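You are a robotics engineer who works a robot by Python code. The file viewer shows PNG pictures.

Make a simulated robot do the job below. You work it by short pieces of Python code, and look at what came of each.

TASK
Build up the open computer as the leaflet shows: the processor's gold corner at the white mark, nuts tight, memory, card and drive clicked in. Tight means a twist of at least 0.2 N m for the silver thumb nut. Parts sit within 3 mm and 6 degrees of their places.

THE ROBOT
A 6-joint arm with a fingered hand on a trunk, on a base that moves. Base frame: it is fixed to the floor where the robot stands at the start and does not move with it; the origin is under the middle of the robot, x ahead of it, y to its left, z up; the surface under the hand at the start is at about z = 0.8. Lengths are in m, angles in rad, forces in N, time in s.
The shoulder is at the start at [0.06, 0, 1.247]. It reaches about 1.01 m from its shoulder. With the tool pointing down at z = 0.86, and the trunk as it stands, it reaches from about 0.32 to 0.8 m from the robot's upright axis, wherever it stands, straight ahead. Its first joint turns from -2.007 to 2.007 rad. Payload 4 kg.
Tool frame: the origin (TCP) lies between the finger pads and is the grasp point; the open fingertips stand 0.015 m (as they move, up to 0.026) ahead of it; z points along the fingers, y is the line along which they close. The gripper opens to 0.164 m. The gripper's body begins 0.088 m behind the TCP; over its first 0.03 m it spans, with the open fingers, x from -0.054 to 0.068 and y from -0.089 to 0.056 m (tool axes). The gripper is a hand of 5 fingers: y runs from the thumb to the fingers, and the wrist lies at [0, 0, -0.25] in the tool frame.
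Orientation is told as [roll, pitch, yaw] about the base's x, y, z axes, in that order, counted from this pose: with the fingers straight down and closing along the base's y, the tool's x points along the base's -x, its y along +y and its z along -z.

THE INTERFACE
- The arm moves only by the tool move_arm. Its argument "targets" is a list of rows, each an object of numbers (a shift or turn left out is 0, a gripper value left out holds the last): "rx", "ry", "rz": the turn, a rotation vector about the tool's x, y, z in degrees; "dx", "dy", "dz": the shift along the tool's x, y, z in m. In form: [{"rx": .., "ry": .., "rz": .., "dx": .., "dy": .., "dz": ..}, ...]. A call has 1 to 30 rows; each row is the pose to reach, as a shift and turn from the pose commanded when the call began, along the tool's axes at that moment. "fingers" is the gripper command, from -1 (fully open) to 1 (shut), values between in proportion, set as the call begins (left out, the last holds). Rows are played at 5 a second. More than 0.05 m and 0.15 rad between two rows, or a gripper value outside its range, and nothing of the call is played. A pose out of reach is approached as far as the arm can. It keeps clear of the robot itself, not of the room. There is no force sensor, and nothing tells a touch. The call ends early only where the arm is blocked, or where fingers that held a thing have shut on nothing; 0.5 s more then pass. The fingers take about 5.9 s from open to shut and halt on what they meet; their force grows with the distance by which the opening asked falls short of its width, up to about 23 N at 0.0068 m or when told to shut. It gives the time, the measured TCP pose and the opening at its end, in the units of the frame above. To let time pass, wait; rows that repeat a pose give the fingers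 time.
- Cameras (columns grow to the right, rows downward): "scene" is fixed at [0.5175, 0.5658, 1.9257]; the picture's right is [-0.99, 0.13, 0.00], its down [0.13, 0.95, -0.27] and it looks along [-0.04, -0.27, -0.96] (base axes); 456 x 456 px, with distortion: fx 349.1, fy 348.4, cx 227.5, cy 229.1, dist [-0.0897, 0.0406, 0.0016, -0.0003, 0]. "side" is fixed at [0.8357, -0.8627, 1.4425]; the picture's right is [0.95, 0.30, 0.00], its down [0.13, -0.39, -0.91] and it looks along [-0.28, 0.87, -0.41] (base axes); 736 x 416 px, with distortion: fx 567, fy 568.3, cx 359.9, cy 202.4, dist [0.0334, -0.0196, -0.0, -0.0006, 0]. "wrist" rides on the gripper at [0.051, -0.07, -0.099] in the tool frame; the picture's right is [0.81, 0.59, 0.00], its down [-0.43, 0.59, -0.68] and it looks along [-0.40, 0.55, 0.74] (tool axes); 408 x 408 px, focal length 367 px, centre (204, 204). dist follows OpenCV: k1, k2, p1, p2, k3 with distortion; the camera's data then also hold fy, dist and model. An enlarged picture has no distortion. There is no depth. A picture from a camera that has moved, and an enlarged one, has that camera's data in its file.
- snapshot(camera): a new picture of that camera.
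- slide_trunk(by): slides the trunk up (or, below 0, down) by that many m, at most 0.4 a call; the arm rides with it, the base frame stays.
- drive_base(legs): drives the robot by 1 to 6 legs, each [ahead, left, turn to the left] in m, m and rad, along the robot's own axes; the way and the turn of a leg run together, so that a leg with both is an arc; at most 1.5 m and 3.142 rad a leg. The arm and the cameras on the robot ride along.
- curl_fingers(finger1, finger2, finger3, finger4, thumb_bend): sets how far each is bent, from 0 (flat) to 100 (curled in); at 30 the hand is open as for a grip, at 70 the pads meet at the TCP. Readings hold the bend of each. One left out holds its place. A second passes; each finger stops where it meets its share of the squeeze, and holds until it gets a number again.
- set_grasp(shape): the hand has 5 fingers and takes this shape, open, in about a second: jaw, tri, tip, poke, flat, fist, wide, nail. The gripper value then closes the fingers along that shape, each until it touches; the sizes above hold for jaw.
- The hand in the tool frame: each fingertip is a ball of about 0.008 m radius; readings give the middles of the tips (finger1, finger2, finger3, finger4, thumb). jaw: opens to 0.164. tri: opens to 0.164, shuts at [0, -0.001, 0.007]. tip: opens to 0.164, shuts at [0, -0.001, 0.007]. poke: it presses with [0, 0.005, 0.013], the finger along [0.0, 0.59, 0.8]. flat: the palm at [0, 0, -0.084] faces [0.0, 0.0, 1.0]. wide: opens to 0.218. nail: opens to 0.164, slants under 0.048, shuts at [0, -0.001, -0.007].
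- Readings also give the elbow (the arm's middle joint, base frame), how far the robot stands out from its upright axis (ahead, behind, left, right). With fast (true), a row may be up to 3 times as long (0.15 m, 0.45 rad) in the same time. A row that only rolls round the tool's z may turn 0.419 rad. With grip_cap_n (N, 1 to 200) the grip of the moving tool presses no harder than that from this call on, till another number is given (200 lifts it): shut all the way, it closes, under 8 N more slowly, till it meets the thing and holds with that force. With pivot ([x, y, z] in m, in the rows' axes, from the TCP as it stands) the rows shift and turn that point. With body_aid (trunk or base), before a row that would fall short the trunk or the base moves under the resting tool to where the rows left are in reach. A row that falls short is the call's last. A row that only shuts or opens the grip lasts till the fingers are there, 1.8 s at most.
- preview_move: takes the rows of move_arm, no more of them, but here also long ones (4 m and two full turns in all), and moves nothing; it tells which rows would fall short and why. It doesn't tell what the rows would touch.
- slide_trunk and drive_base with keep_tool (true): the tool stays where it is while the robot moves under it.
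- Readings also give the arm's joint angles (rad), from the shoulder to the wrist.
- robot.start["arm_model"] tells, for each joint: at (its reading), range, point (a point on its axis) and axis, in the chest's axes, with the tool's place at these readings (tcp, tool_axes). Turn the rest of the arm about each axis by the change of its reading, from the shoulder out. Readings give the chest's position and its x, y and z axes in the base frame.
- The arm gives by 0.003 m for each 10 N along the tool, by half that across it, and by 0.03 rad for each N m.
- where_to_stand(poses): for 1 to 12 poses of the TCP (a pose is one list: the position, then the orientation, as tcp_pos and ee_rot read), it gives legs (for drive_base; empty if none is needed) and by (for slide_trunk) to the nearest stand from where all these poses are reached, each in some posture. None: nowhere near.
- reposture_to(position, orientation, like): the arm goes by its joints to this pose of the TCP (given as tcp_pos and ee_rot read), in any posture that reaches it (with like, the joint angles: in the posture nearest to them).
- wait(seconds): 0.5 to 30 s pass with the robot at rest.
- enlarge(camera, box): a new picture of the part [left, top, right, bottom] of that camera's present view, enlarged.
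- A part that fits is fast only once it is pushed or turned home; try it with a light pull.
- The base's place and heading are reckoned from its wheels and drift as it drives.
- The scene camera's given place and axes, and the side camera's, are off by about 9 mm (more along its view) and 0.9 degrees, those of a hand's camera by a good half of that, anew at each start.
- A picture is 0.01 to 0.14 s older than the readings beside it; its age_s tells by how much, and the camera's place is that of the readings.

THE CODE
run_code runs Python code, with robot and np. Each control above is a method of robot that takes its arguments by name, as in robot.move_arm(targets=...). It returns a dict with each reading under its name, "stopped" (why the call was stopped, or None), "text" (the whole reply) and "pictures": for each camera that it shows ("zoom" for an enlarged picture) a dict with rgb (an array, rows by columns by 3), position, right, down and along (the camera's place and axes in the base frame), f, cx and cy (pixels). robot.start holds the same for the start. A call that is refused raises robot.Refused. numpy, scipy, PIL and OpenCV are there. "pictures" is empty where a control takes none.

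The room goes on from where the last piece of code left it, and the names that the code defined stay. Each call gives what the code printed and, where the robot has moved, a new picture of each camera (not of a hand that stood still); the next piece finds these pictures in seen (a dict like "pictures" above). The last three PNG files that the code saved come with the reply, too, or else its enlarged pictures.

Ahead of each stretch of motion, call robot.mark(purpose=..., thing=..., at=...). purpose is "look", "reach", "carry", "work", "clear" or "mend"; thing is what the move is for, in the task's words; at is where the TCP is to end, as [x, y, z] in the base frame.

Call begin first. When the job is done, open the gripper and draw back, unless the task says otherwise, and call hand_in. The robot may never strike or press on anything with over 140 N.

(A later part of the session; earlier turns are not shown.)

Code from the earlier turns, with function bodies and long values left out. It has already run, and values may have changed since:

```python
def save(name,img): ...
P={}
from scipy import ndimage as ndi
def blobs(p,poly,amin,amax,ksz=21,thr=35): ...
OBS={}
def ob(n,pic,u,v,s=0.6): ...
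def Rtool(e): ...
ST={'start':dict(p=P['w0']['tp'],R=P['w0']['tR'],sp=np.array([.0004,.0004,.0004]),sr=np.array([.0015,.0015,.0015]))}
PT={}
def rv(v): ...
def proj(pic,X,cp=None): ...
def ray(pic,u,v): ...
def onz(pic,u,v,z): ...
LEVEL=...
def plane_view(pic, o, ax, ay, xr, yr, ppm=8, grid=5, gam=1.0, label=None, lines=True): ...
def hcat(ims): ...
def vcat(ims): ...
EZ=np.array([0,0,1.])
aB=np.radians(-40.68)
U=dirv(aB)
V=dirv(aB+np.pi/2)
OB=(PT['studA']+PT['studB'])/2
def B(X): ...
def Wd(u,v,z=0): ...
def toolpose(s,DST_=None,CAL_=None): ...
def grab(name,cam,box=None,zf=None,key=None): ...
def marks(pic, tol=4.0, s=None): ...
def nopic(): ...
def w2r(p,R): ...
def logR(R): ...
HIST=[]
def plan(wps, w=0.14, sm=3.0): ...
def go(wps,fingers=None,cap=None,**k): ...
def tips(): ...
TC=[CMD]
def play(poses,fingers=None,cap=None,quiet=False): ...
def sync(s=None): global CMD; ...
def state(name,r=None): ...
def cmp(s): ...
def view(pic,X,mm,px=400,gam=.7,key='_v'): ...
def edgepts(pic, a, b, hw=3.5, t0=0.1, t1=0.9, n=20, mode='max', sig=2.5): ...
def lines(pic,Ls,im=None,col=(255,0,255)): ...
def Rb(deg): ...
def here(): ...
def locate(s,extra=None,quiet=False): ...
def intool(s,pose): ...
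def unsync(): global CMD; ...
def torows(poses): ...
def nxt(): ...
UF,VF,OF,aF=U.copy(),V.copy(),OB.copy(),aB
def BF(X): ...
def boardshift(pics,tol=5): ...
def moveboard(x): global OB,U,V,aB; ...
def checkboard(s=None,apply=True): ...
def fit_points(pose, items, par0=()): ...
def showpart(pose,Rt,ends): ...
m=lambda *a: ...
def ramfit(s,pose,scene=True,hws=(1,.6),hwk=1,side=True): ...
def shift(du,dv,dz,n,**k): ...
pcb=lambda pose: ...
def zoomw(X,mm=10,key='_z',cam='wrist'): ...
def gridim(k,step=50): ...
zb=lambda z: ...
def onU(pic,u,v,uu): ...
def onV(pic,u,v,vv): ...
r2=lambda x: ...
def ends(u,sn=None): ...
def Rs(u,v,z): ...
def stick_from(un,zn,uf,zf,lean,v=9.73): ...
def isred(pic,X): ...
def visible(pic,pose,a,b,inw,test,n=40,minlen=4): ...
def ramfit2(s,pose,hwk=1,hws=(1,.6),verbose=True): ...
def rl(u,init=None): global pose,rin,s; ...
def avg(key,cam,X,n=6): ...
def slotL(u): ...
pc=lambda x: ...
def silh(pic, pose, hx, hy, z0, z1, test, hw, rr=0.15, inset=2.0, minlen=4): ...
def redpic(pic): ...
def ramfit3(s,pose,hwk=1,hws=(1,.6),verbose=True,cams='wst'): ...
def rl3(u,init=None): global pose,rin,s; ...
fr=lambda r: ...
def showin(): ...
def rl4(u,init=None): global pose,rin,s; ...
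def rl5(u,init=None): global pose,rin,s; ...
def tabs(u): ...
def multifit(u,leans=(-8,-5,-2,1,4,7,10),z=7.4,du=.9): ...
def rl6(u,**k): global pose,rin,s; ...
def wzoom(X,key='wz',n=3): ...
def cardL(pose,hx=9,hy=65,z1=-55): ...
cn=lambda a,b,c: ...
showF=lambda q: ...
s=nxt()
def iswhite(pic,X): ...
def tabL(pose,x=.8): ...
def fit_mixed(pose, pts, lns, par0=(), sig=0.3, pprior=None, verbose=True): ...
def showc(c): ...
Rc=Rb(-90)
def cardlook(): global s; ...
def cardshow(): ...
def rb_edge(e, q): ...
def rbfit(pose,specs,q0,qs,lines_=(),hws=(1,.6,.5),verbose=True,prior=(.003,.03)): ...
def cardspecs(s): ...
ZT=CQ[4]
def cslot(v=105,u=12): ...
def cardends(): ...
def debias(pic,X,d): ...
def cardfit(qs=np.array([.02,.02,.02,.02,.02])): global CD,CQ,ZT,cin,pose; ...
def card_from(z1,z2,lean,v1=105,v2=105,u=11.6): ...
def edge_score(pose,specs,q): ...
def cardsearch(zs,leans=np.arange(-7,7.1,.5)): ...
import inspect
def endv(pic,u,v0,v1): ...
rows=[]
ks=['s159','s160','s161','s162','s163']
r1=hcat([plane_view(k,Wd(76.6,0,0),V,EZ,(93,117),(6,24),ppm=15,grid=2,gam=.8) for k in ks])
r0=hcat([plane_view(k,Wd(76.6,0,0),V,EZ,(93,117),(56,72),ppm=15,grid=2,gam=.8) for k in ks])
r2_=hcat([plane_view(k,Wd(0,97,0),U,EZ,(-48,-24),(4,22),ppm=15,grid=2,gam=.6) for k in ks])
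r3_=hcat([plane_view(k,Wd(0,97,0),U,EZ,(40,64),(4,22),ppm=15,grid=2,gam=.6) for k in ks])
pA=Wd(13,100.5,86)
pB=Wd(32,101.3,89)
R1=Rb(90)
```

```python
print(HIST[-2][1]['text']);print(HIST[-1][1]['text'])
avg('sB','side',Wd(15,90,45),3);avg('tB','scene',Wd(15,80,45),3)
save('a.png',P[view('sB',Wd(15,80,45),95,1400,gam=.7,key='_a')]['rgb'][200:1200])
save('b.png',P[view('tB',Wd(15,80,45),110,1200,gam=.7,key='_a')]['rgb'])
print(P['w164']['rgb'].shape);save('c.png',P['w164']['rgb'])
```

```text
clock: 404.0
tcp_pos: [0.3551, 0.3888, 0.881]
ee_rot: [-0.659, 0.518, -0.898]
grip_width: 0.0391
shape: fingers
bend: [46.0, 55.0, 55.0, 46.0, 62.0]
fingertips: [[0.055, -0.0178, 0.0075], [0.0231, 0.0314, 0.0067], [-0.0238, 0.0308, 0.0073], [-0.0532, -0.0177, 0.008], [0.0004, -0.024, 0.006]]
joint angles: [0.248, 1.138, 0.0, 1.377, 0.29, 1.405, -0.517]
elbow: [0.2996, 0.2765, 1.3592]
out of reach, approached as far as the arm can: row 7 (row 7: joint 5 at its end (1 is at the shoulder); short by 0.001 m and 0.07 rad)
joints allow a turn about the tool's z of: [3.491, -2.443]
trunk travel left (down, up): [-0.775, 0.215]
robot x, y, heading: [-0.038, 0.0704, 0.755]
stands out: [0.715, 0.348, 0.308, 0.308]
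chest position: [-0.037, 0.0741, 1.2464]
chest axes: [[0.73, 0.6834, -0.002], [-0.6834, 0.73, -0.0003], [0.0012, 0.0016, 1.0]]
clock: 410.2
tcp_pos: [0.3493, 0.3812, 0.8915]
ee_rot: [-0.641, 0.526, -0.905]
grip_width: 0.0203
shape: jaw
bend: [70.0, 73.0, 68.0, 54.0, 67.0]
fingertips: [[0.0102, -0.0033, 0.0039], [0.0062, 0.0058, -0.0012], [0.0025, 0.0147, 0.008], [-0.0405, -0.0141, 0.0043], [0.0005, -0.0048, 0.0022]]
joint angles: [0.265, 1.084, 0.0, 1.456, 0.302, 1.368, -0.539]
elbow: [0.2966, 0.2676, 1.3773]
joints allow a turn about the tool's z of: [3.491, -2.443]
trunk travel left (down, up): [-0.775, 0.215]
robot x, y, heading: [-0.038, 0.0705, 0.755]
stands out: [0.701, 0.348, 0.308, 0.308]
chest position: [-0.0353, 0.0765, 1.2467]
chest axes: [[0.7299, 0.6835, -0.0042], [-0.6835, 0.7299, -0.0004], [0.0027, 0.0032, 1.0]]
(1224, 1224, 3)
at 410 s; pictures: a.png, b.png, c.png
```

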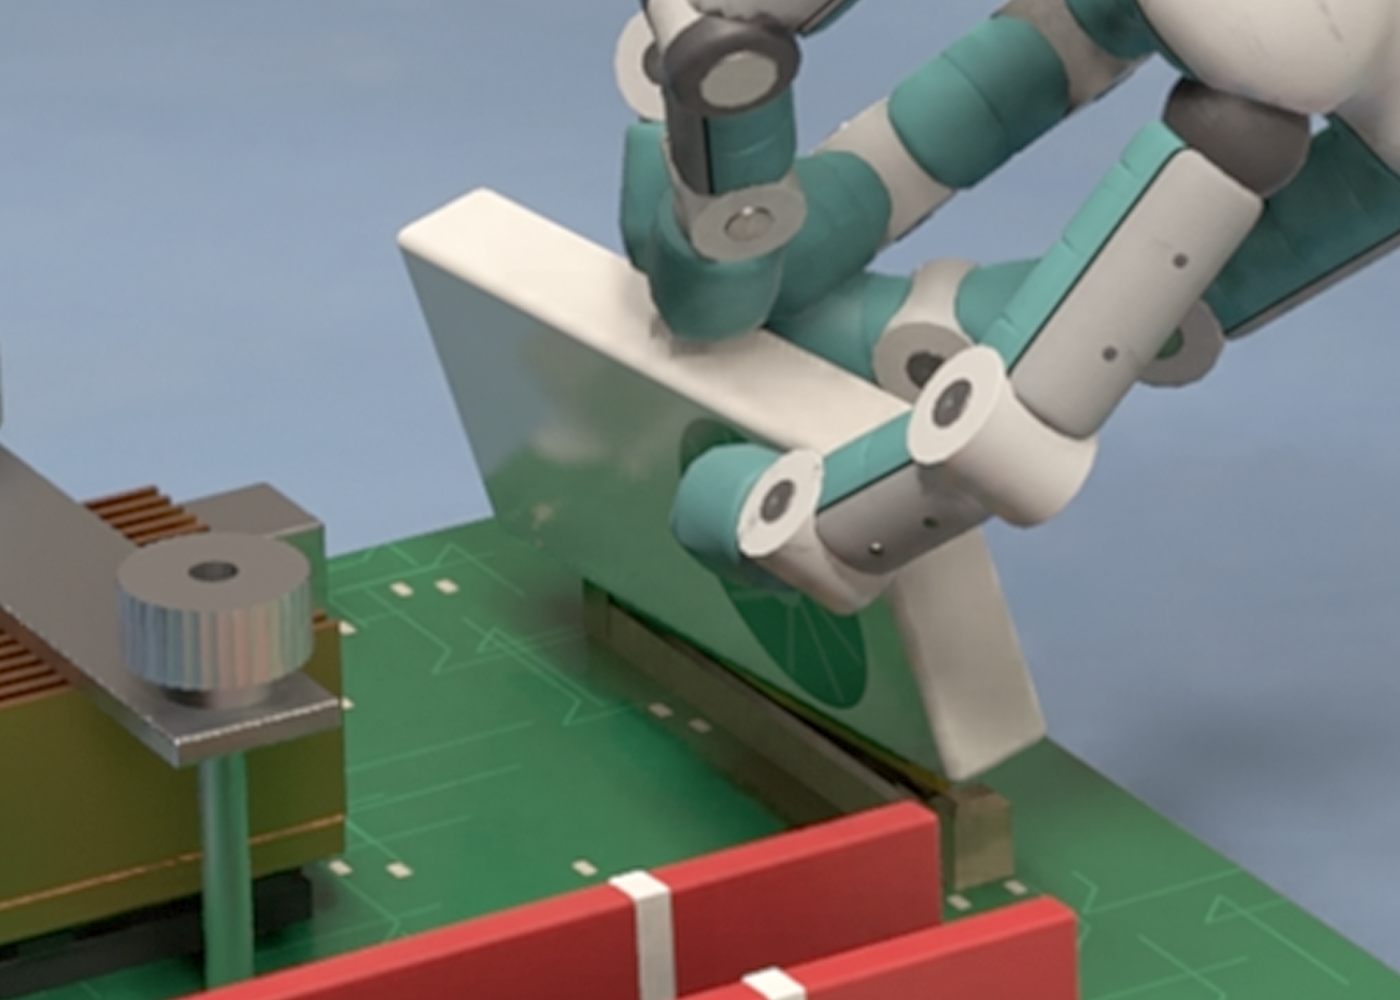

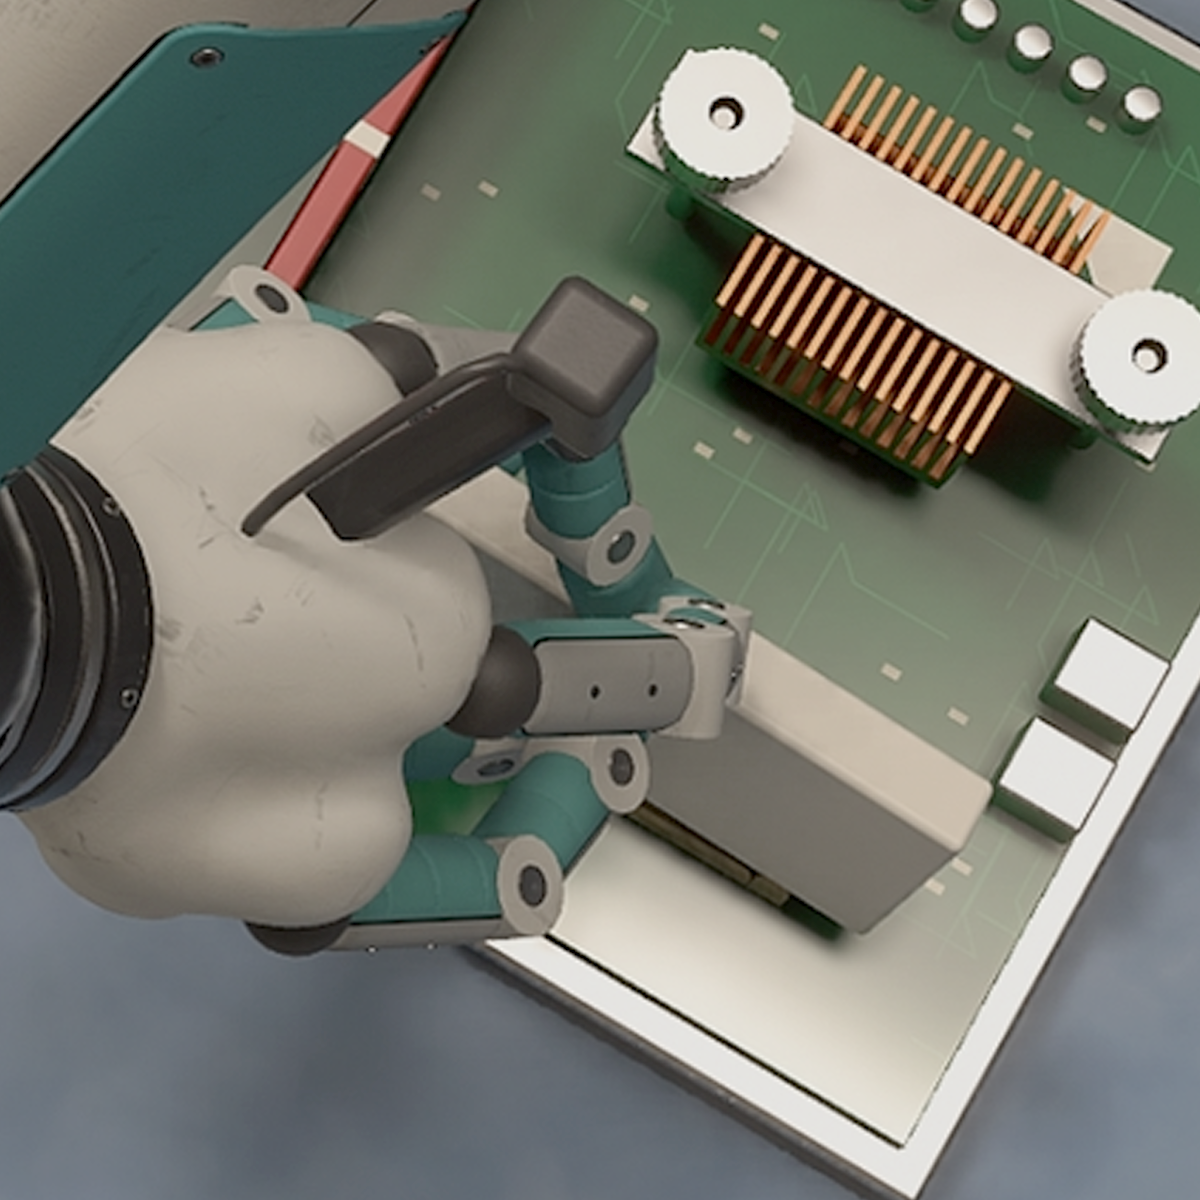

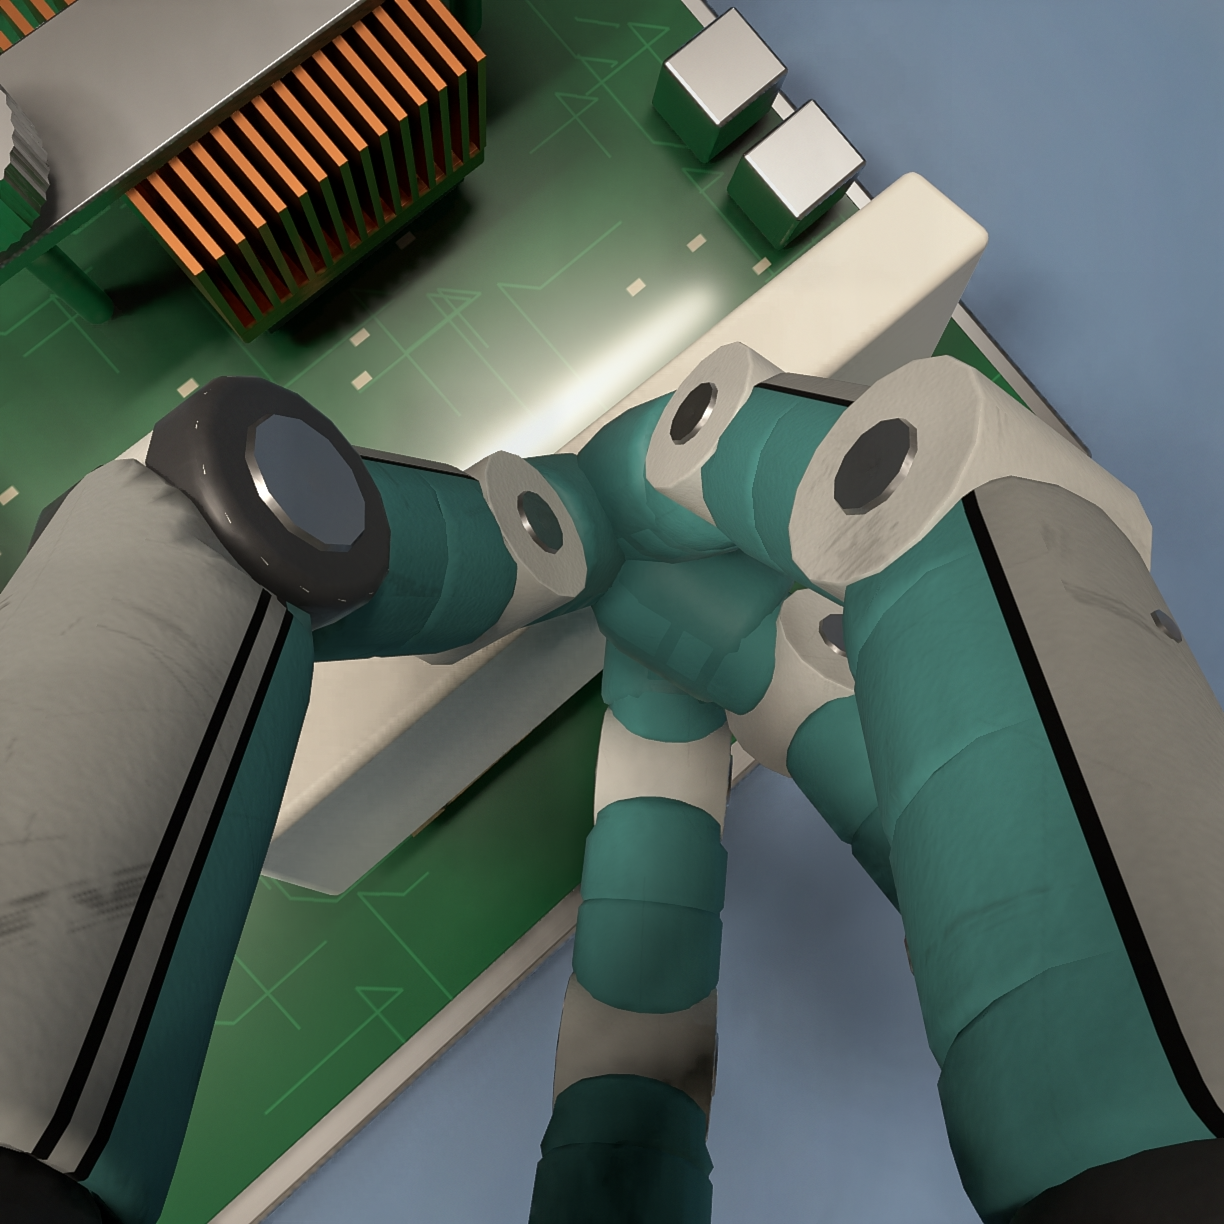

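```python
def go(wps,fingers=None,cap=None,tilt=20,**k):
    for w_ in wps:
        assert abs(np.linalg.det(w_[1])-1)<1e-3 and np.degrees(np.arccos(-w_[1][2,2]))<tilt,'hand would not point down'
    r=play(plan(wps,**k),fingers,cap)
    assert 'out of reach' not in r['text'] and not r['stopped'],r['text']
    return r
checkboard(apply=False)
```

```text
['tb', 'sb'] 14 shift U,V mm, turn mrad [-1.05 -3.6   4.92] inl 0.25
board since start [-1.61 -1.29] -0.21
at 410 s; pictures: 3267_zoom.png, 3268_zoom.png, 3269_zoom.png
```

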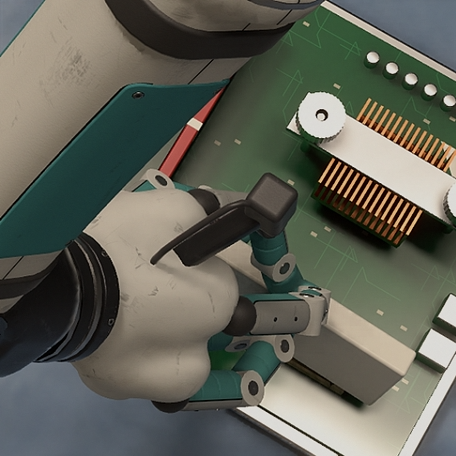

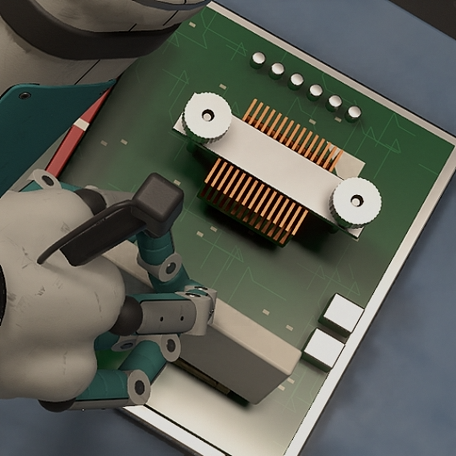

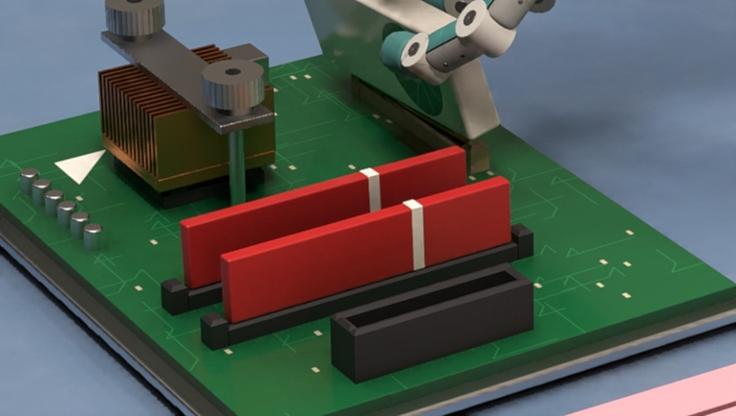

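```python
def boardsearch(pics):
    Xs=[]
    for pic in pics:
        H,W=P[pic]['rgb'].shape[:2];b=blobs(P[pic],[(8,8),(W-8,8),(W-8,H-8),(8,H-8)],10,70,thr=35 if P[pic]['cam']=='side' else 22)
        Xs+=[B(onz(pic,u,v,PT['m2'][2]))[:2] for u,v,_ in b]
    Xs=np.array(Xs);M=np.array([B(PT[n])[:2] for n in PT if LEVEL[0](n)]);best=(0,)
    from scipy.spatial import cKDTree
    T=cKDTree(Xs)
    for a in np.arange(-.08,.08,.003):
        Mr=M@np.array([[np.cos(a),np.sin(a)],[-np.sin(a),np.cos(a)]])
        for du in np.arange(-12,12,.6):
            for dv in np.arange(-14,8,.6):
                d,_=T.query(Mr+(du,dv));best=max(best,(np.exp(-d**2/1.).sum(),du,dv,a))
    print(len(Xs),np.round(best,3));return np.array([best[1]/1000,best[2]/1000,best[3]])
import copy
BOLD=(OB.copy(),aB,copy.deepcopy(PT))
x=boardsearch(['tb','sb']);moveboard(x);x=boardshift(['tb','sb'],2);moveboard(x);print('board since start',np.round(BF(OB)[:2],2),round(np.degrees(aB-aF),2))
state('164');marks('w164',5);locate('164');marks('w164',1.2);locate('164');sync('164');nopic()
```

```text
72 [23.15  -0.6   -7.4    0.037]
['tb', 'sb'] 33 shift U,V mm, turn mrad [-0.14 -0.08 -1.03] inl 0.95
board since start [-2.38 -8.78] 1.85
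w164 no marks
n 0 rms nan sd [1.5 1.5 1.5 3.  3.  3. ]
164 true B [16.53 96.8  76.81] psi 96.88 tilt [-532.2 -486.1] | true-TC [-18.98 -11.27 -11.59] [ 1591.8 -1710.7     2.8]
w164 no marks
n 0 rms nan sd [1.5 1.5 1.5 3.  3.  3. ]
164 true B [16.53 96.8  76.81] psi 96.88 tilt [-532.2 -486.1] | true-TC [-18.98 -11.27 -11.59] [ 1591.8 -1710.7     2.8]
at 410 s; pictures: n.png
```

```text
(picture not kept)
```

```python
def marks2(pic,guess,tol=4):
    im=P[pic]['rgb'].astype(float)
    for u,v in guess:
        t=im[v-16:v+17,u-16:u+17,0];b0=np.median(np.r_[t[0],t[-1],t[:,0],t[:,-1]]);w=np.clip(((t-b0)/(t[14:19,14:19].mean()-b0)-.35)/.3,0,1);yy,xx=ndi.center_of_mass(w);uv=(u-16+xx+.5,v-16+yy+.5)
        X=onz(pic,*uv,PT['m2'][2]);d,n=min((np.linalg.norm(PT[n]-X),n) for n in PT if LEVEL[0](n));print(n,np.round(B(X)-B(PT[n]),1))
        if d<tol/1000: ob(n,pic,*uv,.4)
marks2('w164',[(697,243),(636,287),(762,266),(360,338),(362,381)])
locate('164');sync('164')
view('sB',Wd(15,95,45),70,1000,gam=.7,key='_s');view('tB',Wd(5,95,45),80,1000,gam=.7,key='_t')
save('a.png',gridim('_s'));save('b.png',gridim('_t'));save('c.png',gridim('w164'))
```

```text
m43 [-1.8 -1.3 -0. ]
m42 [-1.7 -1.2 -0. ]
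m46 [-1.8 -0.3  0. ]
m30 [-1.5 -1.5 -0. ]
m31 [-1.5 -1.5 -0. ]
n 5 rms 3.33 sd [0.25 0.29 0.37 2.91 3.01 1.64]
164 true B [17.71 97.9  75.65] psi 97.04 tilt [-530.6 -487.3] | true-TC [-17.81 -10.16 -12.75] [ 1594.7 -1708.6     4. ]
at 410 s; pictures: a.png, b.png, c.png
```

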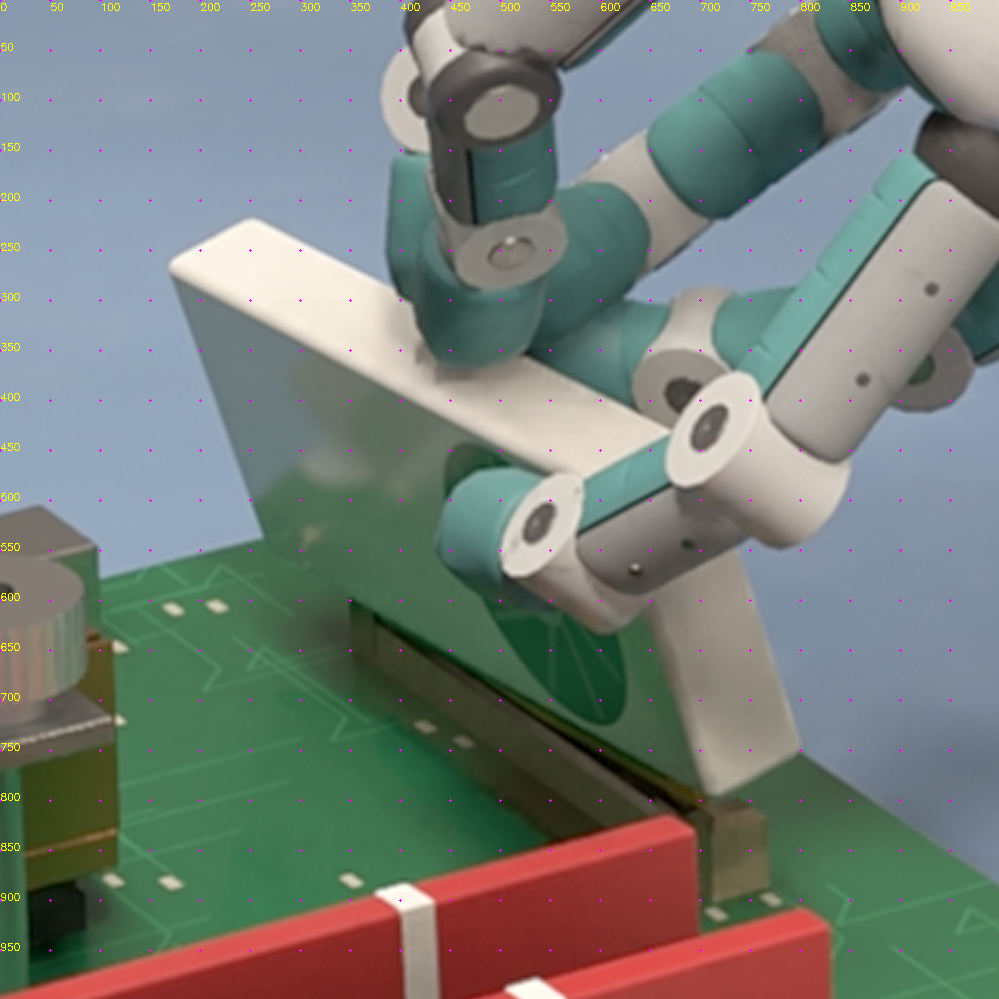

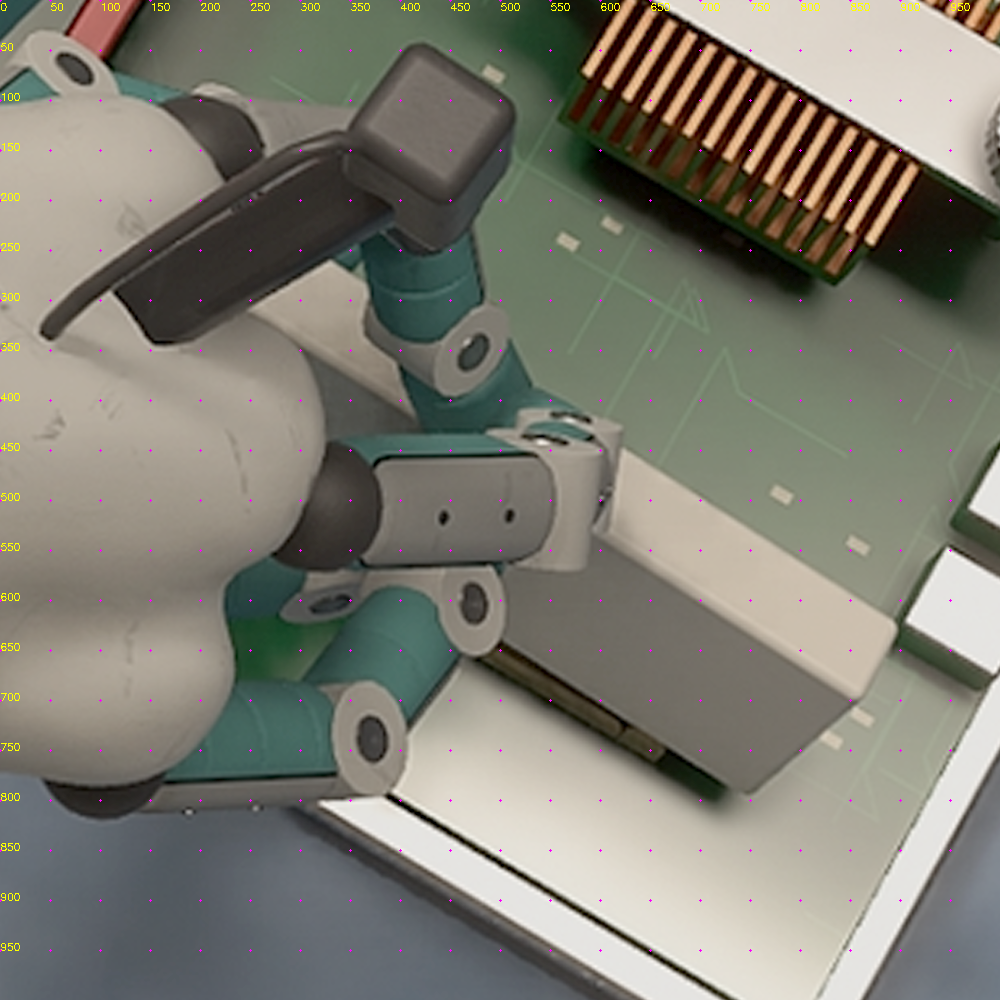

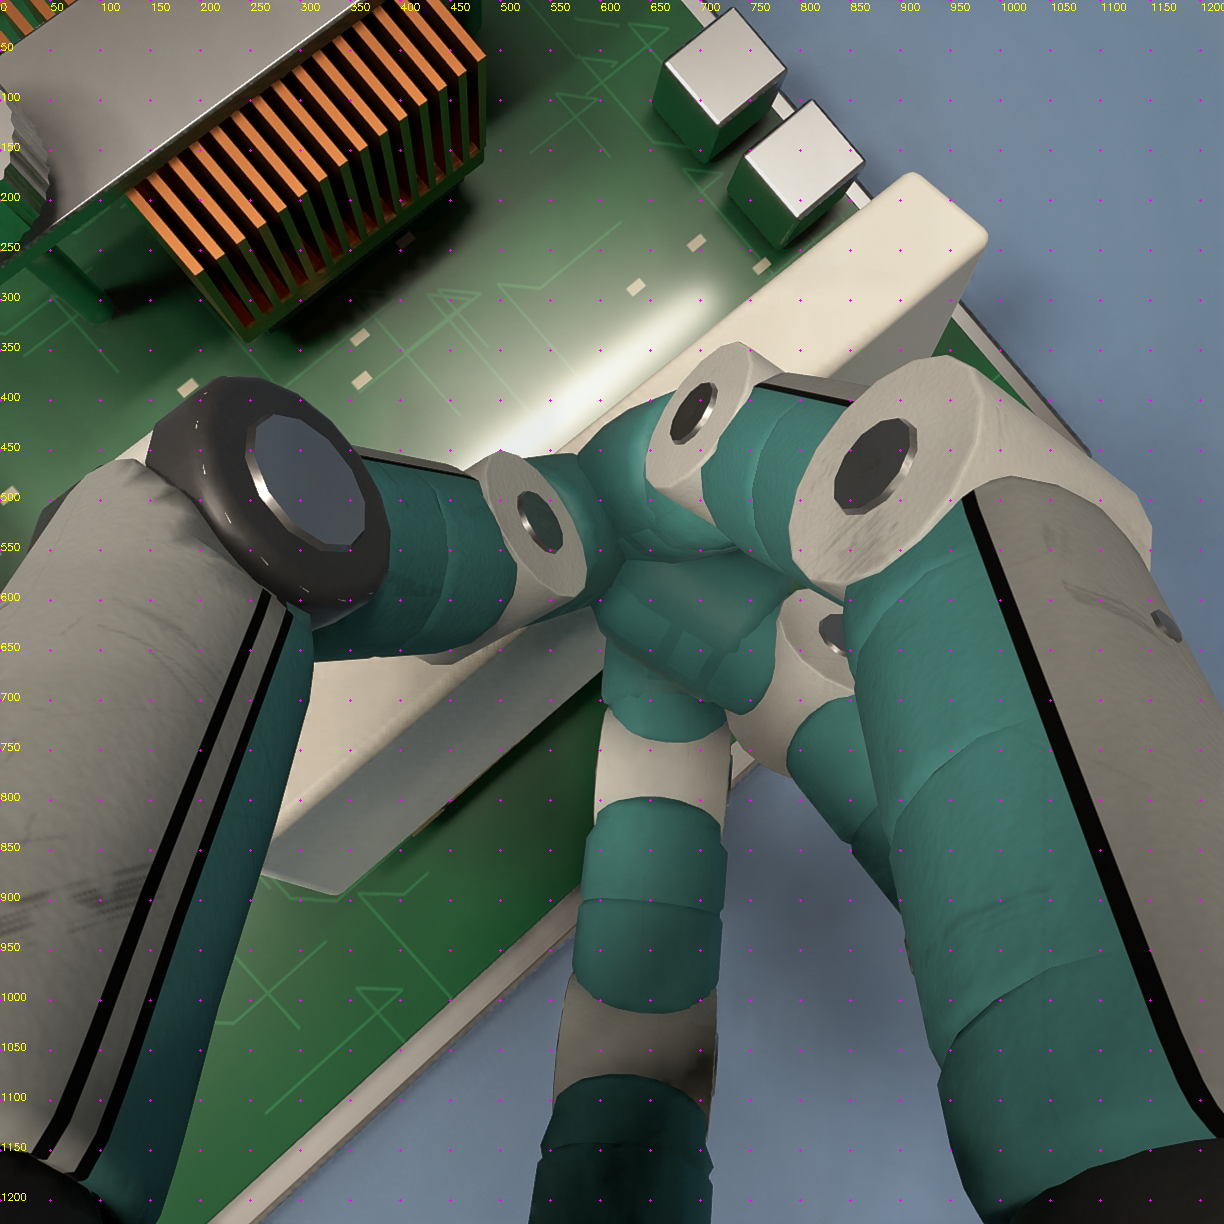

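```python
OBS['m46'].pop('w164');locate('164');sync('164')
CQ=np.array([7.92,64.95,49.97,1.56,-62.02])
c_=lambda a,b,c:(a*7.35,b*64.4,-.6 if c==0 else -49.4)
items=[('_s',c_(1,-1,0),170,266),('_s',c_(-1,-1,0),253,218),('_s',c_(1,1,1),712,796),('_s',c_(-1,1,1),802,750),('_t',c_(1,-1,0),897,628),('_t',c_(-1,-1,0),860,700),('_t',c_(-1,-1,1),746,793),('w164',c_(1,-1,0),912,171),('w164',c_(-1,-1,0),989,236),('w164',c_(-1,1,1),337,896)]
pose=fit_points(card_from(4,8,15),items);showpart(pose,Rc,[(0,-43,ZT),(0,43,ZT)])
debias('sB',Wd(12,105,10),EZ*.0005-V*.0001);debias('tB',Wd(12,105,10),(-.2*U+.2*V)*.001)
sp=[('sB',(1,-1,(-35,-4)),4),('sB',(-1,(-61,-25),1),4),('sB',((-5.5,5.5),-1,1),4),('sB',(-1,1,(-45,-22)),4),('sB',((-5.5,5.5),1,-1),4),('sB',(1,(-35,40),-1),3),
('tB',(1,(-61,-15),1),3),('tB',((-5.5,5.5),-1,1),3),('tB',(-1,-1,(-45,-4)),3),('tB',(-1,(-61,-20),-1),3),
('w164',(1,(-61,-30),1),8),('w164',((-5.5,5.5),-1,1),8),('w164',(-1,-1,(-35,-4)),8),('w164',(-1,(-5,61),-1),8),('w164',(-1,1,(-45,-25)),8)]
pose,_=rbfit(pose,sp,CQ,np.full(5,.02));showpart(pose,Rc,[(0,-43,ZT),(0,43,ZT)]);cin=intool('164',pose);showc(cin)
p,R=toolpose('164')
for n,t in zip(['f1','f2','f3','f4','th'],ST['164']['tips']): X=p+R@t;print(n,np.round(B(X),1),'in card',np.round(pose[1].T@(X-pose[0])*1000,1))
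ks=[view('sB',Wd(-25,105,14),22,800,gam=.5,key='_a'),view('sB',Wd(45,105,14),22,800,gam=.5,key='_b')]
save('c.png',vcat([hcat([P[k]['rgb'] for k in ks]),hcat([lines(k,tabL(pose),im=lines(k,cslot()),col=(0,255,255)) for k in ks])]))
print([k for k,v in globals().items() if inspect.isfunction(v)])
```

```text
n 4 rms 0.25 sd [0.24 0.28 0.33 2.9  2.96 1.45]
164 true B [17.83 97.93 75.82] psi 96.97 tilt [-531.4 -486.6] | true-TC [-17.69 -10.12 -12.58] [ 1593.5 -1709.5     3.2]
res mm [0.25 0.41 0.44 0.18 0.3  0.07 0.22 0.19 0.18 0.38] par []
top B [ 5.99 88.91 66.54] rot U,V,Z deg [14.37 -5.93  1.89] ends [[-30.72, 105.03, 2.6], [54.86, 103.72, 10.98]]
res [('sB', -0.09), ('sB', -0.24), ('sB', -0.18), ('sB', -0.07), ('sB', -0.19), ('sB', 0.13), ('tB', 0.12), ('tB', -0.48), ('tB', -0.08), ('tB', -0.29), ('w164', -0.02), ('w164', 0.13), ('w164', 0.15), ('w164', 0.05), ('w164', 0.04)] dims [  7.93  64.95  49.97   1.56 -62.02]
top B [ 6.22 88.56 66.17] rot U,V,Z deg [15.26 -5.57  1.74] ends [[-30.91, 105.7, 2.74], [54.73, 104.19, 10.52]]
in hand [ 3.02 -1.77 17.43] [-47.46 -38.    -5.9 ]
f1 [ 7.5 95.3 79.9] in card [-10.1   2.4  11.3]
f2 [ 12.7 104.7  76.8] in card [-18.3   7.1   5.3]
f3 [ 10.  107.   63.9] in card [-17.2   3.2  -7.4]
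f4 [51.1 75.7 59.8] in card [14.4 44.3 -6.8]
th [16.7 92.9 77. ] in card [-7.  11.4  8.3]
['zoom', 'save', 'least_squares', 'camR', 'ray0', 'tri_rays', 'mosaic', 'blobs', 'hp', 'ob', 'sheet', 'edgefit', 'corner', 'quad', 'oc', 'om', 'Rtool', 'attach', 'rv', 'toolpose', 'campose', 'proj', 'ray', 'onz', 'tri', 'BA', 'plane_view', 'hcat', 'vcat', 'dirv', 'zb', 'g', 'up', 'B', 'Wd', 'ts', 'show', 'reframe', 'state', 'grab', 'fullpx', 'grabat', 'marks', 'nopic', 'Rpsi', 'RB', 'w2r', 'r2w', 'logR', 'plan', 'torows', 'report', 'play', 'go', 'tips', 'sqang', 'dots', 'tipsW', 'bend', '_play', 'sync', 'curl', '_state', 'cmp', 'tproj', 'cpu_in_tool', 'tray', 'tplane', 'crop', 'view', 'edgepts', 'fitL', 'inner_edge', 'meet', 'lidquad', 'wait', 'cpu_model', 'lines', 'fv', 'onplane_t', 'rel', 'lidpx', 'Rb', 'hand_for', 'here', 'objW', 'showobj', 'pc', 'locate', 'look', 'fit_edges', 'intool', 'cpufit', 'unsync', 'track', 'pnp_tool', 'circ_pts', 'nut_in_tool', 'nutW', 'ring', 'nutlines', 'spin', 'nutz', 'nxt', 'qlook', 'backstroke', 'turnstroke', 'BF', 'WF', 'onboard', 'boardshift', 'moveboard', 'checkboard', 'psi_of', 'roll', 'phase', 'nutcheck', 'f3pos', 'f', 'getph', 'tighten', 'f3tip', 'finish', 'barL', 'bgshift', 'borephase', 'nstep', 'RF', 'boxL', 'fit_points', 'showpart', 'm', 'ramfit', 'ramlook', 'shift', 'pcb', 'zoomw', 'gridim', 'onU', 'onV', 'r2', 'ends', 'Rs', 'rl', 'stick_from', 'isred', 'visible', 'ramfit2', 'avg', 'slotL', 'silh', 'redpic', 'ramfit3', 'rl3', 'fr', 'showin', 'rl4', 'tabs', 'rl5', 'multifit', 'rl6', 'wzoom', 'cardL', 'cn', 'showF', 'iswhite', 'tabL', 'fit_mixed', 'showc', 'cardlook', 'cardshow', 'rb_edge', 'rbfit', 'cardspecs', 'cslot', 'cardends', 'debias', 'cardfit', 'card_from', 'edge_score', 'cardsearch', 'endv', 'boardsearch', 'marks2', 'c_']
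at 410 s; pictures: c.png
```

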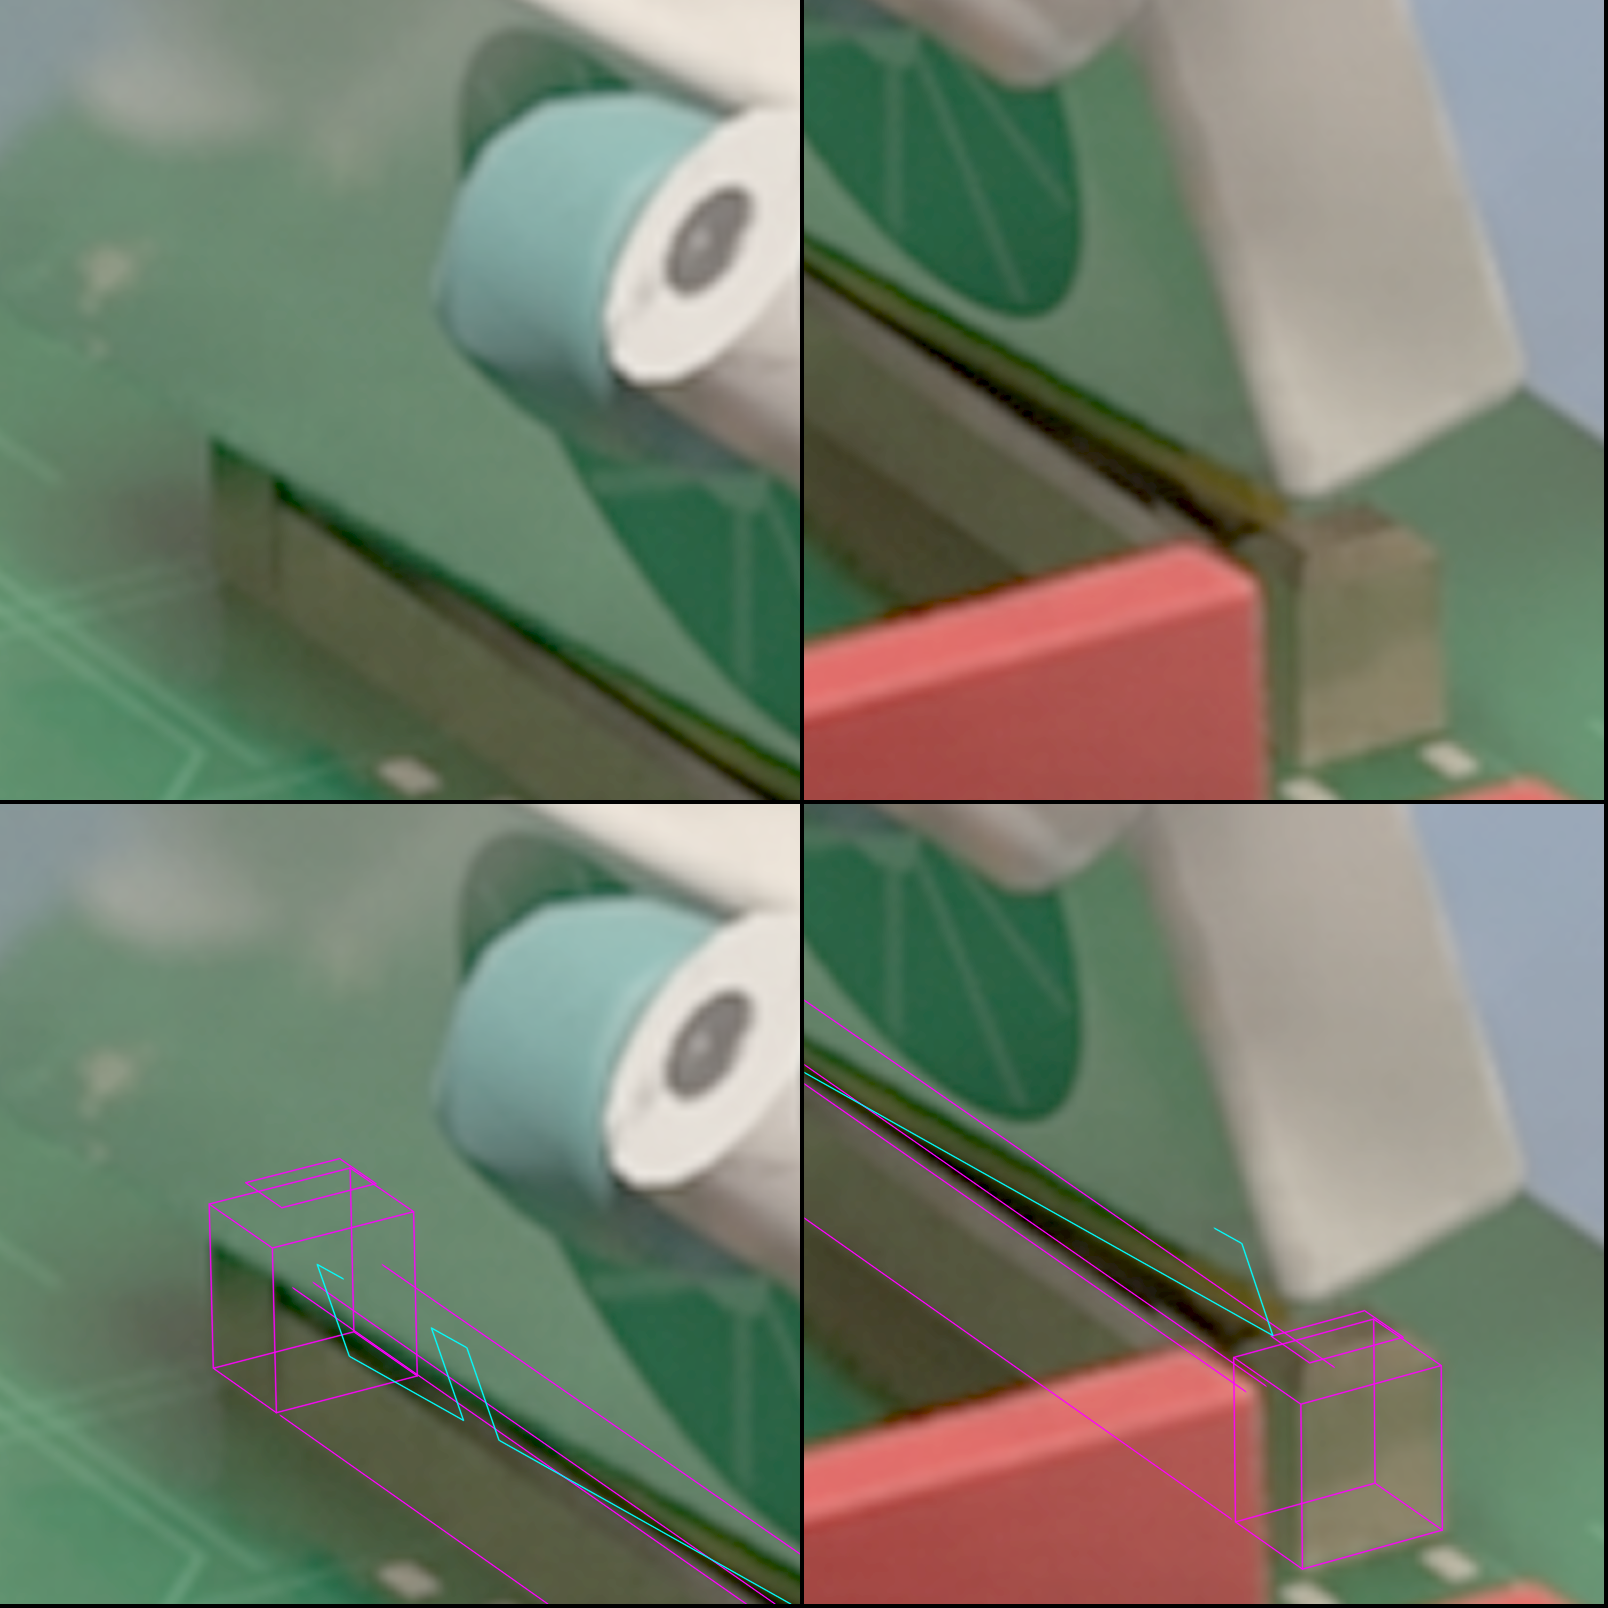

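```python
r1_=HIST[-2][1];p1,R1=np.array(r1_['tcp_pos']),Rtool(r1_['ee_rot'])
d=HIST[-2][0][1].T@(HIST[-1][0][0]-HIST[-2][0][0]);print(d*1000)
OFF=[1.0,-0.25,0.6]
TC[0]=(p1+R1@d-(OFF[0]*U+OFF[1]*V+OFF[2]*EZ)/1000,R1);ST['164']['tc']=TC[0];cmp('164')
def tips_in_card(s,pose):
    p,R=toolpose(s);T=np.array([pose[1].T@(p+R@t-pose[0]) for t in ST[s]['tips']]);print('tips in card',np.round(T*1000,1).tolist());return T
def hinge_plan(s,pose,target,th):
    p,R=toolpose(s);T=np.array([pose[1].T@(p+R@t-pose[0]) for t in ST[s]['tips']]);a=T[3]-T[2];a/=np.linalg.norm(a);Q=rv(a*np.radians(th))
    pc_,Rc_=pose[1].T@(p-pose[0]),pose[1].T@R;pc_=T[2]+Q@(pc_-T[2]);Rc_=Q@Rc_
    print('tips then',np.round(((T-T[2])@Q.T+T[2])*1000,1).tolist())
    pn,Rn=target[0]+target[1]@pc_,target[1]@Rc_;print('hand',np.round(B(pn),1),'turn',np.round(np.degrees(np.stack([U,V,EZ])@logR(Rn@R.T)),1),'wrist',np.round(B(pn-Rn[:,2]*.25)));return pn,Rn
Rc=np.stack([-V,U,EZ],1)
showpart(pose,Rc,[(0,-43,ZT),(0,43,ZT)])
tg=card_from(2.7,9.8,7,v1=105.3,v2=105,u=11.9);showpart(tg,Rc,[(0,-43,ZT),(0,43,ZT)])
pn,Rn=hinge_plan('164',pose,tg,12)
p,R=toolpose('164');print('wrist now',np.round(B(p-R[:,2]*.25)))
unsync();print(B(here()[0]));print(robot.preview_move(targets=torows(plan([(pn,Rn,.002)],w=.02,sm=2)))['text'])
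```

```text
[  0.8 -19.    3. ]
164 true B [17.83 97.93 75.82] psi 96.97 tilt [-531.4 -486.6] | true-TC [2.42 8.64 1.67] [ 17.5   4.4 -14.3]
top B [ 6.22 88.56 66.17] rot U,V,Z deg [15.36 -5.29 -0.3 ] ends [[-30.91, 105.7, 2.74], [54.73, 104.19, 10.52]]
top B [ 6.81 97.61 67.59] rot U,V,Z deg [ 6.99 -4.73  0.09] ends [[-30.95, 105.3, 2.71], [54.75, 105.0, 9.79]]
tips then [[-7.2, 0.2, 9.7], [-16.2, 5.4, 5.7], [-17.2, 3.2, -7.4], [14.4, 44.3, -6.8], [-4.5, 9.5, 7.3]]
hand [ 16.9 106.2  75.2] turn [ 1.1 -6.7 -0.4] wrist [129. 223. 265.]
wrist now [151. 220. 249.]
[16.3105 89.0597 74.7501]
every row is in reach
fingertips at the last pose, as now bent (base frame): [[0.345, 0.392, 0.893], [0.355, 0.396, 0.891], [0.356, 0.4, 0.877], [0.369, 0.35, 0.878], [0.351, 0.384, 0.891]]
at 410 s; pictures: scene, wrist, side
```

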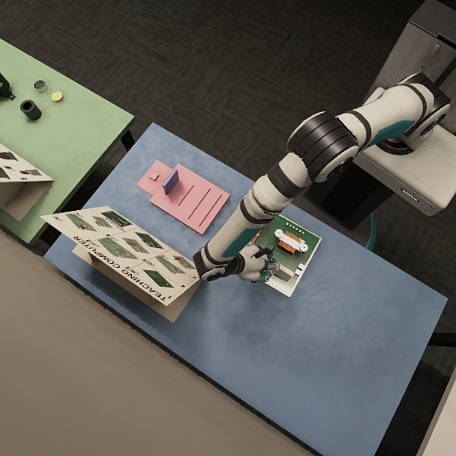

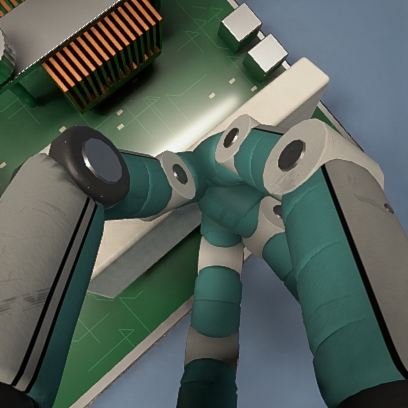

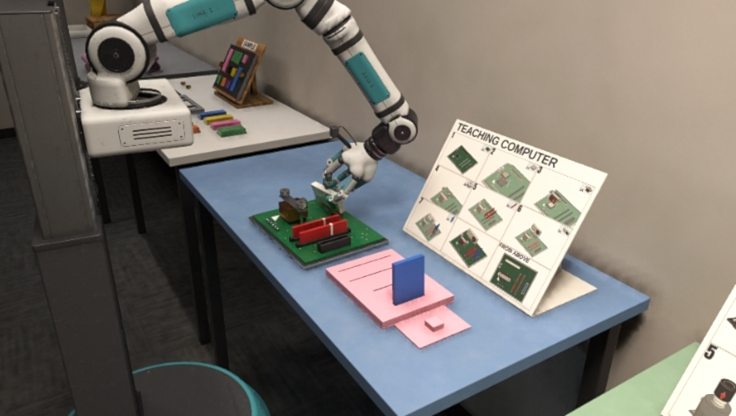

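```python
robot.mark(purpose='mend',thing='card',at=list(map(float,w2r(pn,Rn)[0])))
go([(pn,Rn,.002)],w=.02,sm=2,tilt=50);tips()
def sp2(s):
    a,b,w='s'+s,'t'+s,'w'+s
    return [(a,(1,-1,(-35,-4)),4),(a,(-1,(-61,-25),1),4),(a,((-5.5,5.5),-1,1),4),(a,(-1,1,(-45,-22)),4),(a,((-5.5,5.5),1,-1),4),(a,(1,(-35,40),-1),3),
(b,(1,(-61,-20),1),3),(b,((-5.5,5.5),-1,1),3),(b,(-1,-1,(-45,-4)),3),(b,(-1,(-61,-25),-1),3),
(w,(1,(-61,-30),1),8),(w,((-5.5,5.5),-1,1),8),(w,(-1,(-61,-45),1),8),(w,(-1,(25,48),1),8)]
def look2():
    global s
    s=nxt();state(s);grab(s,'wrist');avg('s'+s,'side',Wd(15,95,45),3);avg('t'+s,'scene',Wd(15,85,45),3)
    debias('s'+s,Wd(12,105,10),EZ*.0005-V*.0001);debias('t'+s,Wd(12,105,10),(-.2*U+.2*V)*.001)
    save('a.png',hcat([P[view('s'+s,Wd(15,95,45),70,800,gam=.7,key='_s')]['rgb'],P[view('t'+s,Wd(5,95,45),80,800,gam=.7,key='_t')]['rgb']]));save('b.png',gridim('w'+s))
look2();checkboard(s,apply=False)
```

```text
t 412.6 stop None | B [ 15.3 106.6  78.7] psi 92.56 | meas-cmd [-1.5  0.4  3.5] [-6.6 17.8 -9.9] | w 0.021 bend [70.0, 74.0, 69.0, 55.0, 67.0] q6 -0.452 trunk 0.215
tips [[10.2, -5.4, 4.0], [4.2, 2.4, -3.0], [-0.8, 12.4, 7.6], [-37.7, -14.4, 3.6], [-0.4, -7.2, 2.4]]
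['tb', 'sb'] 29 shift U,V mm, turn mrad [ 0.04 -0.04  0.12] inl 0.91
board since start [-2.38 -8.78] 1.85
at 413 s; pictures: scene, wrist, side, a.png, b.png
```

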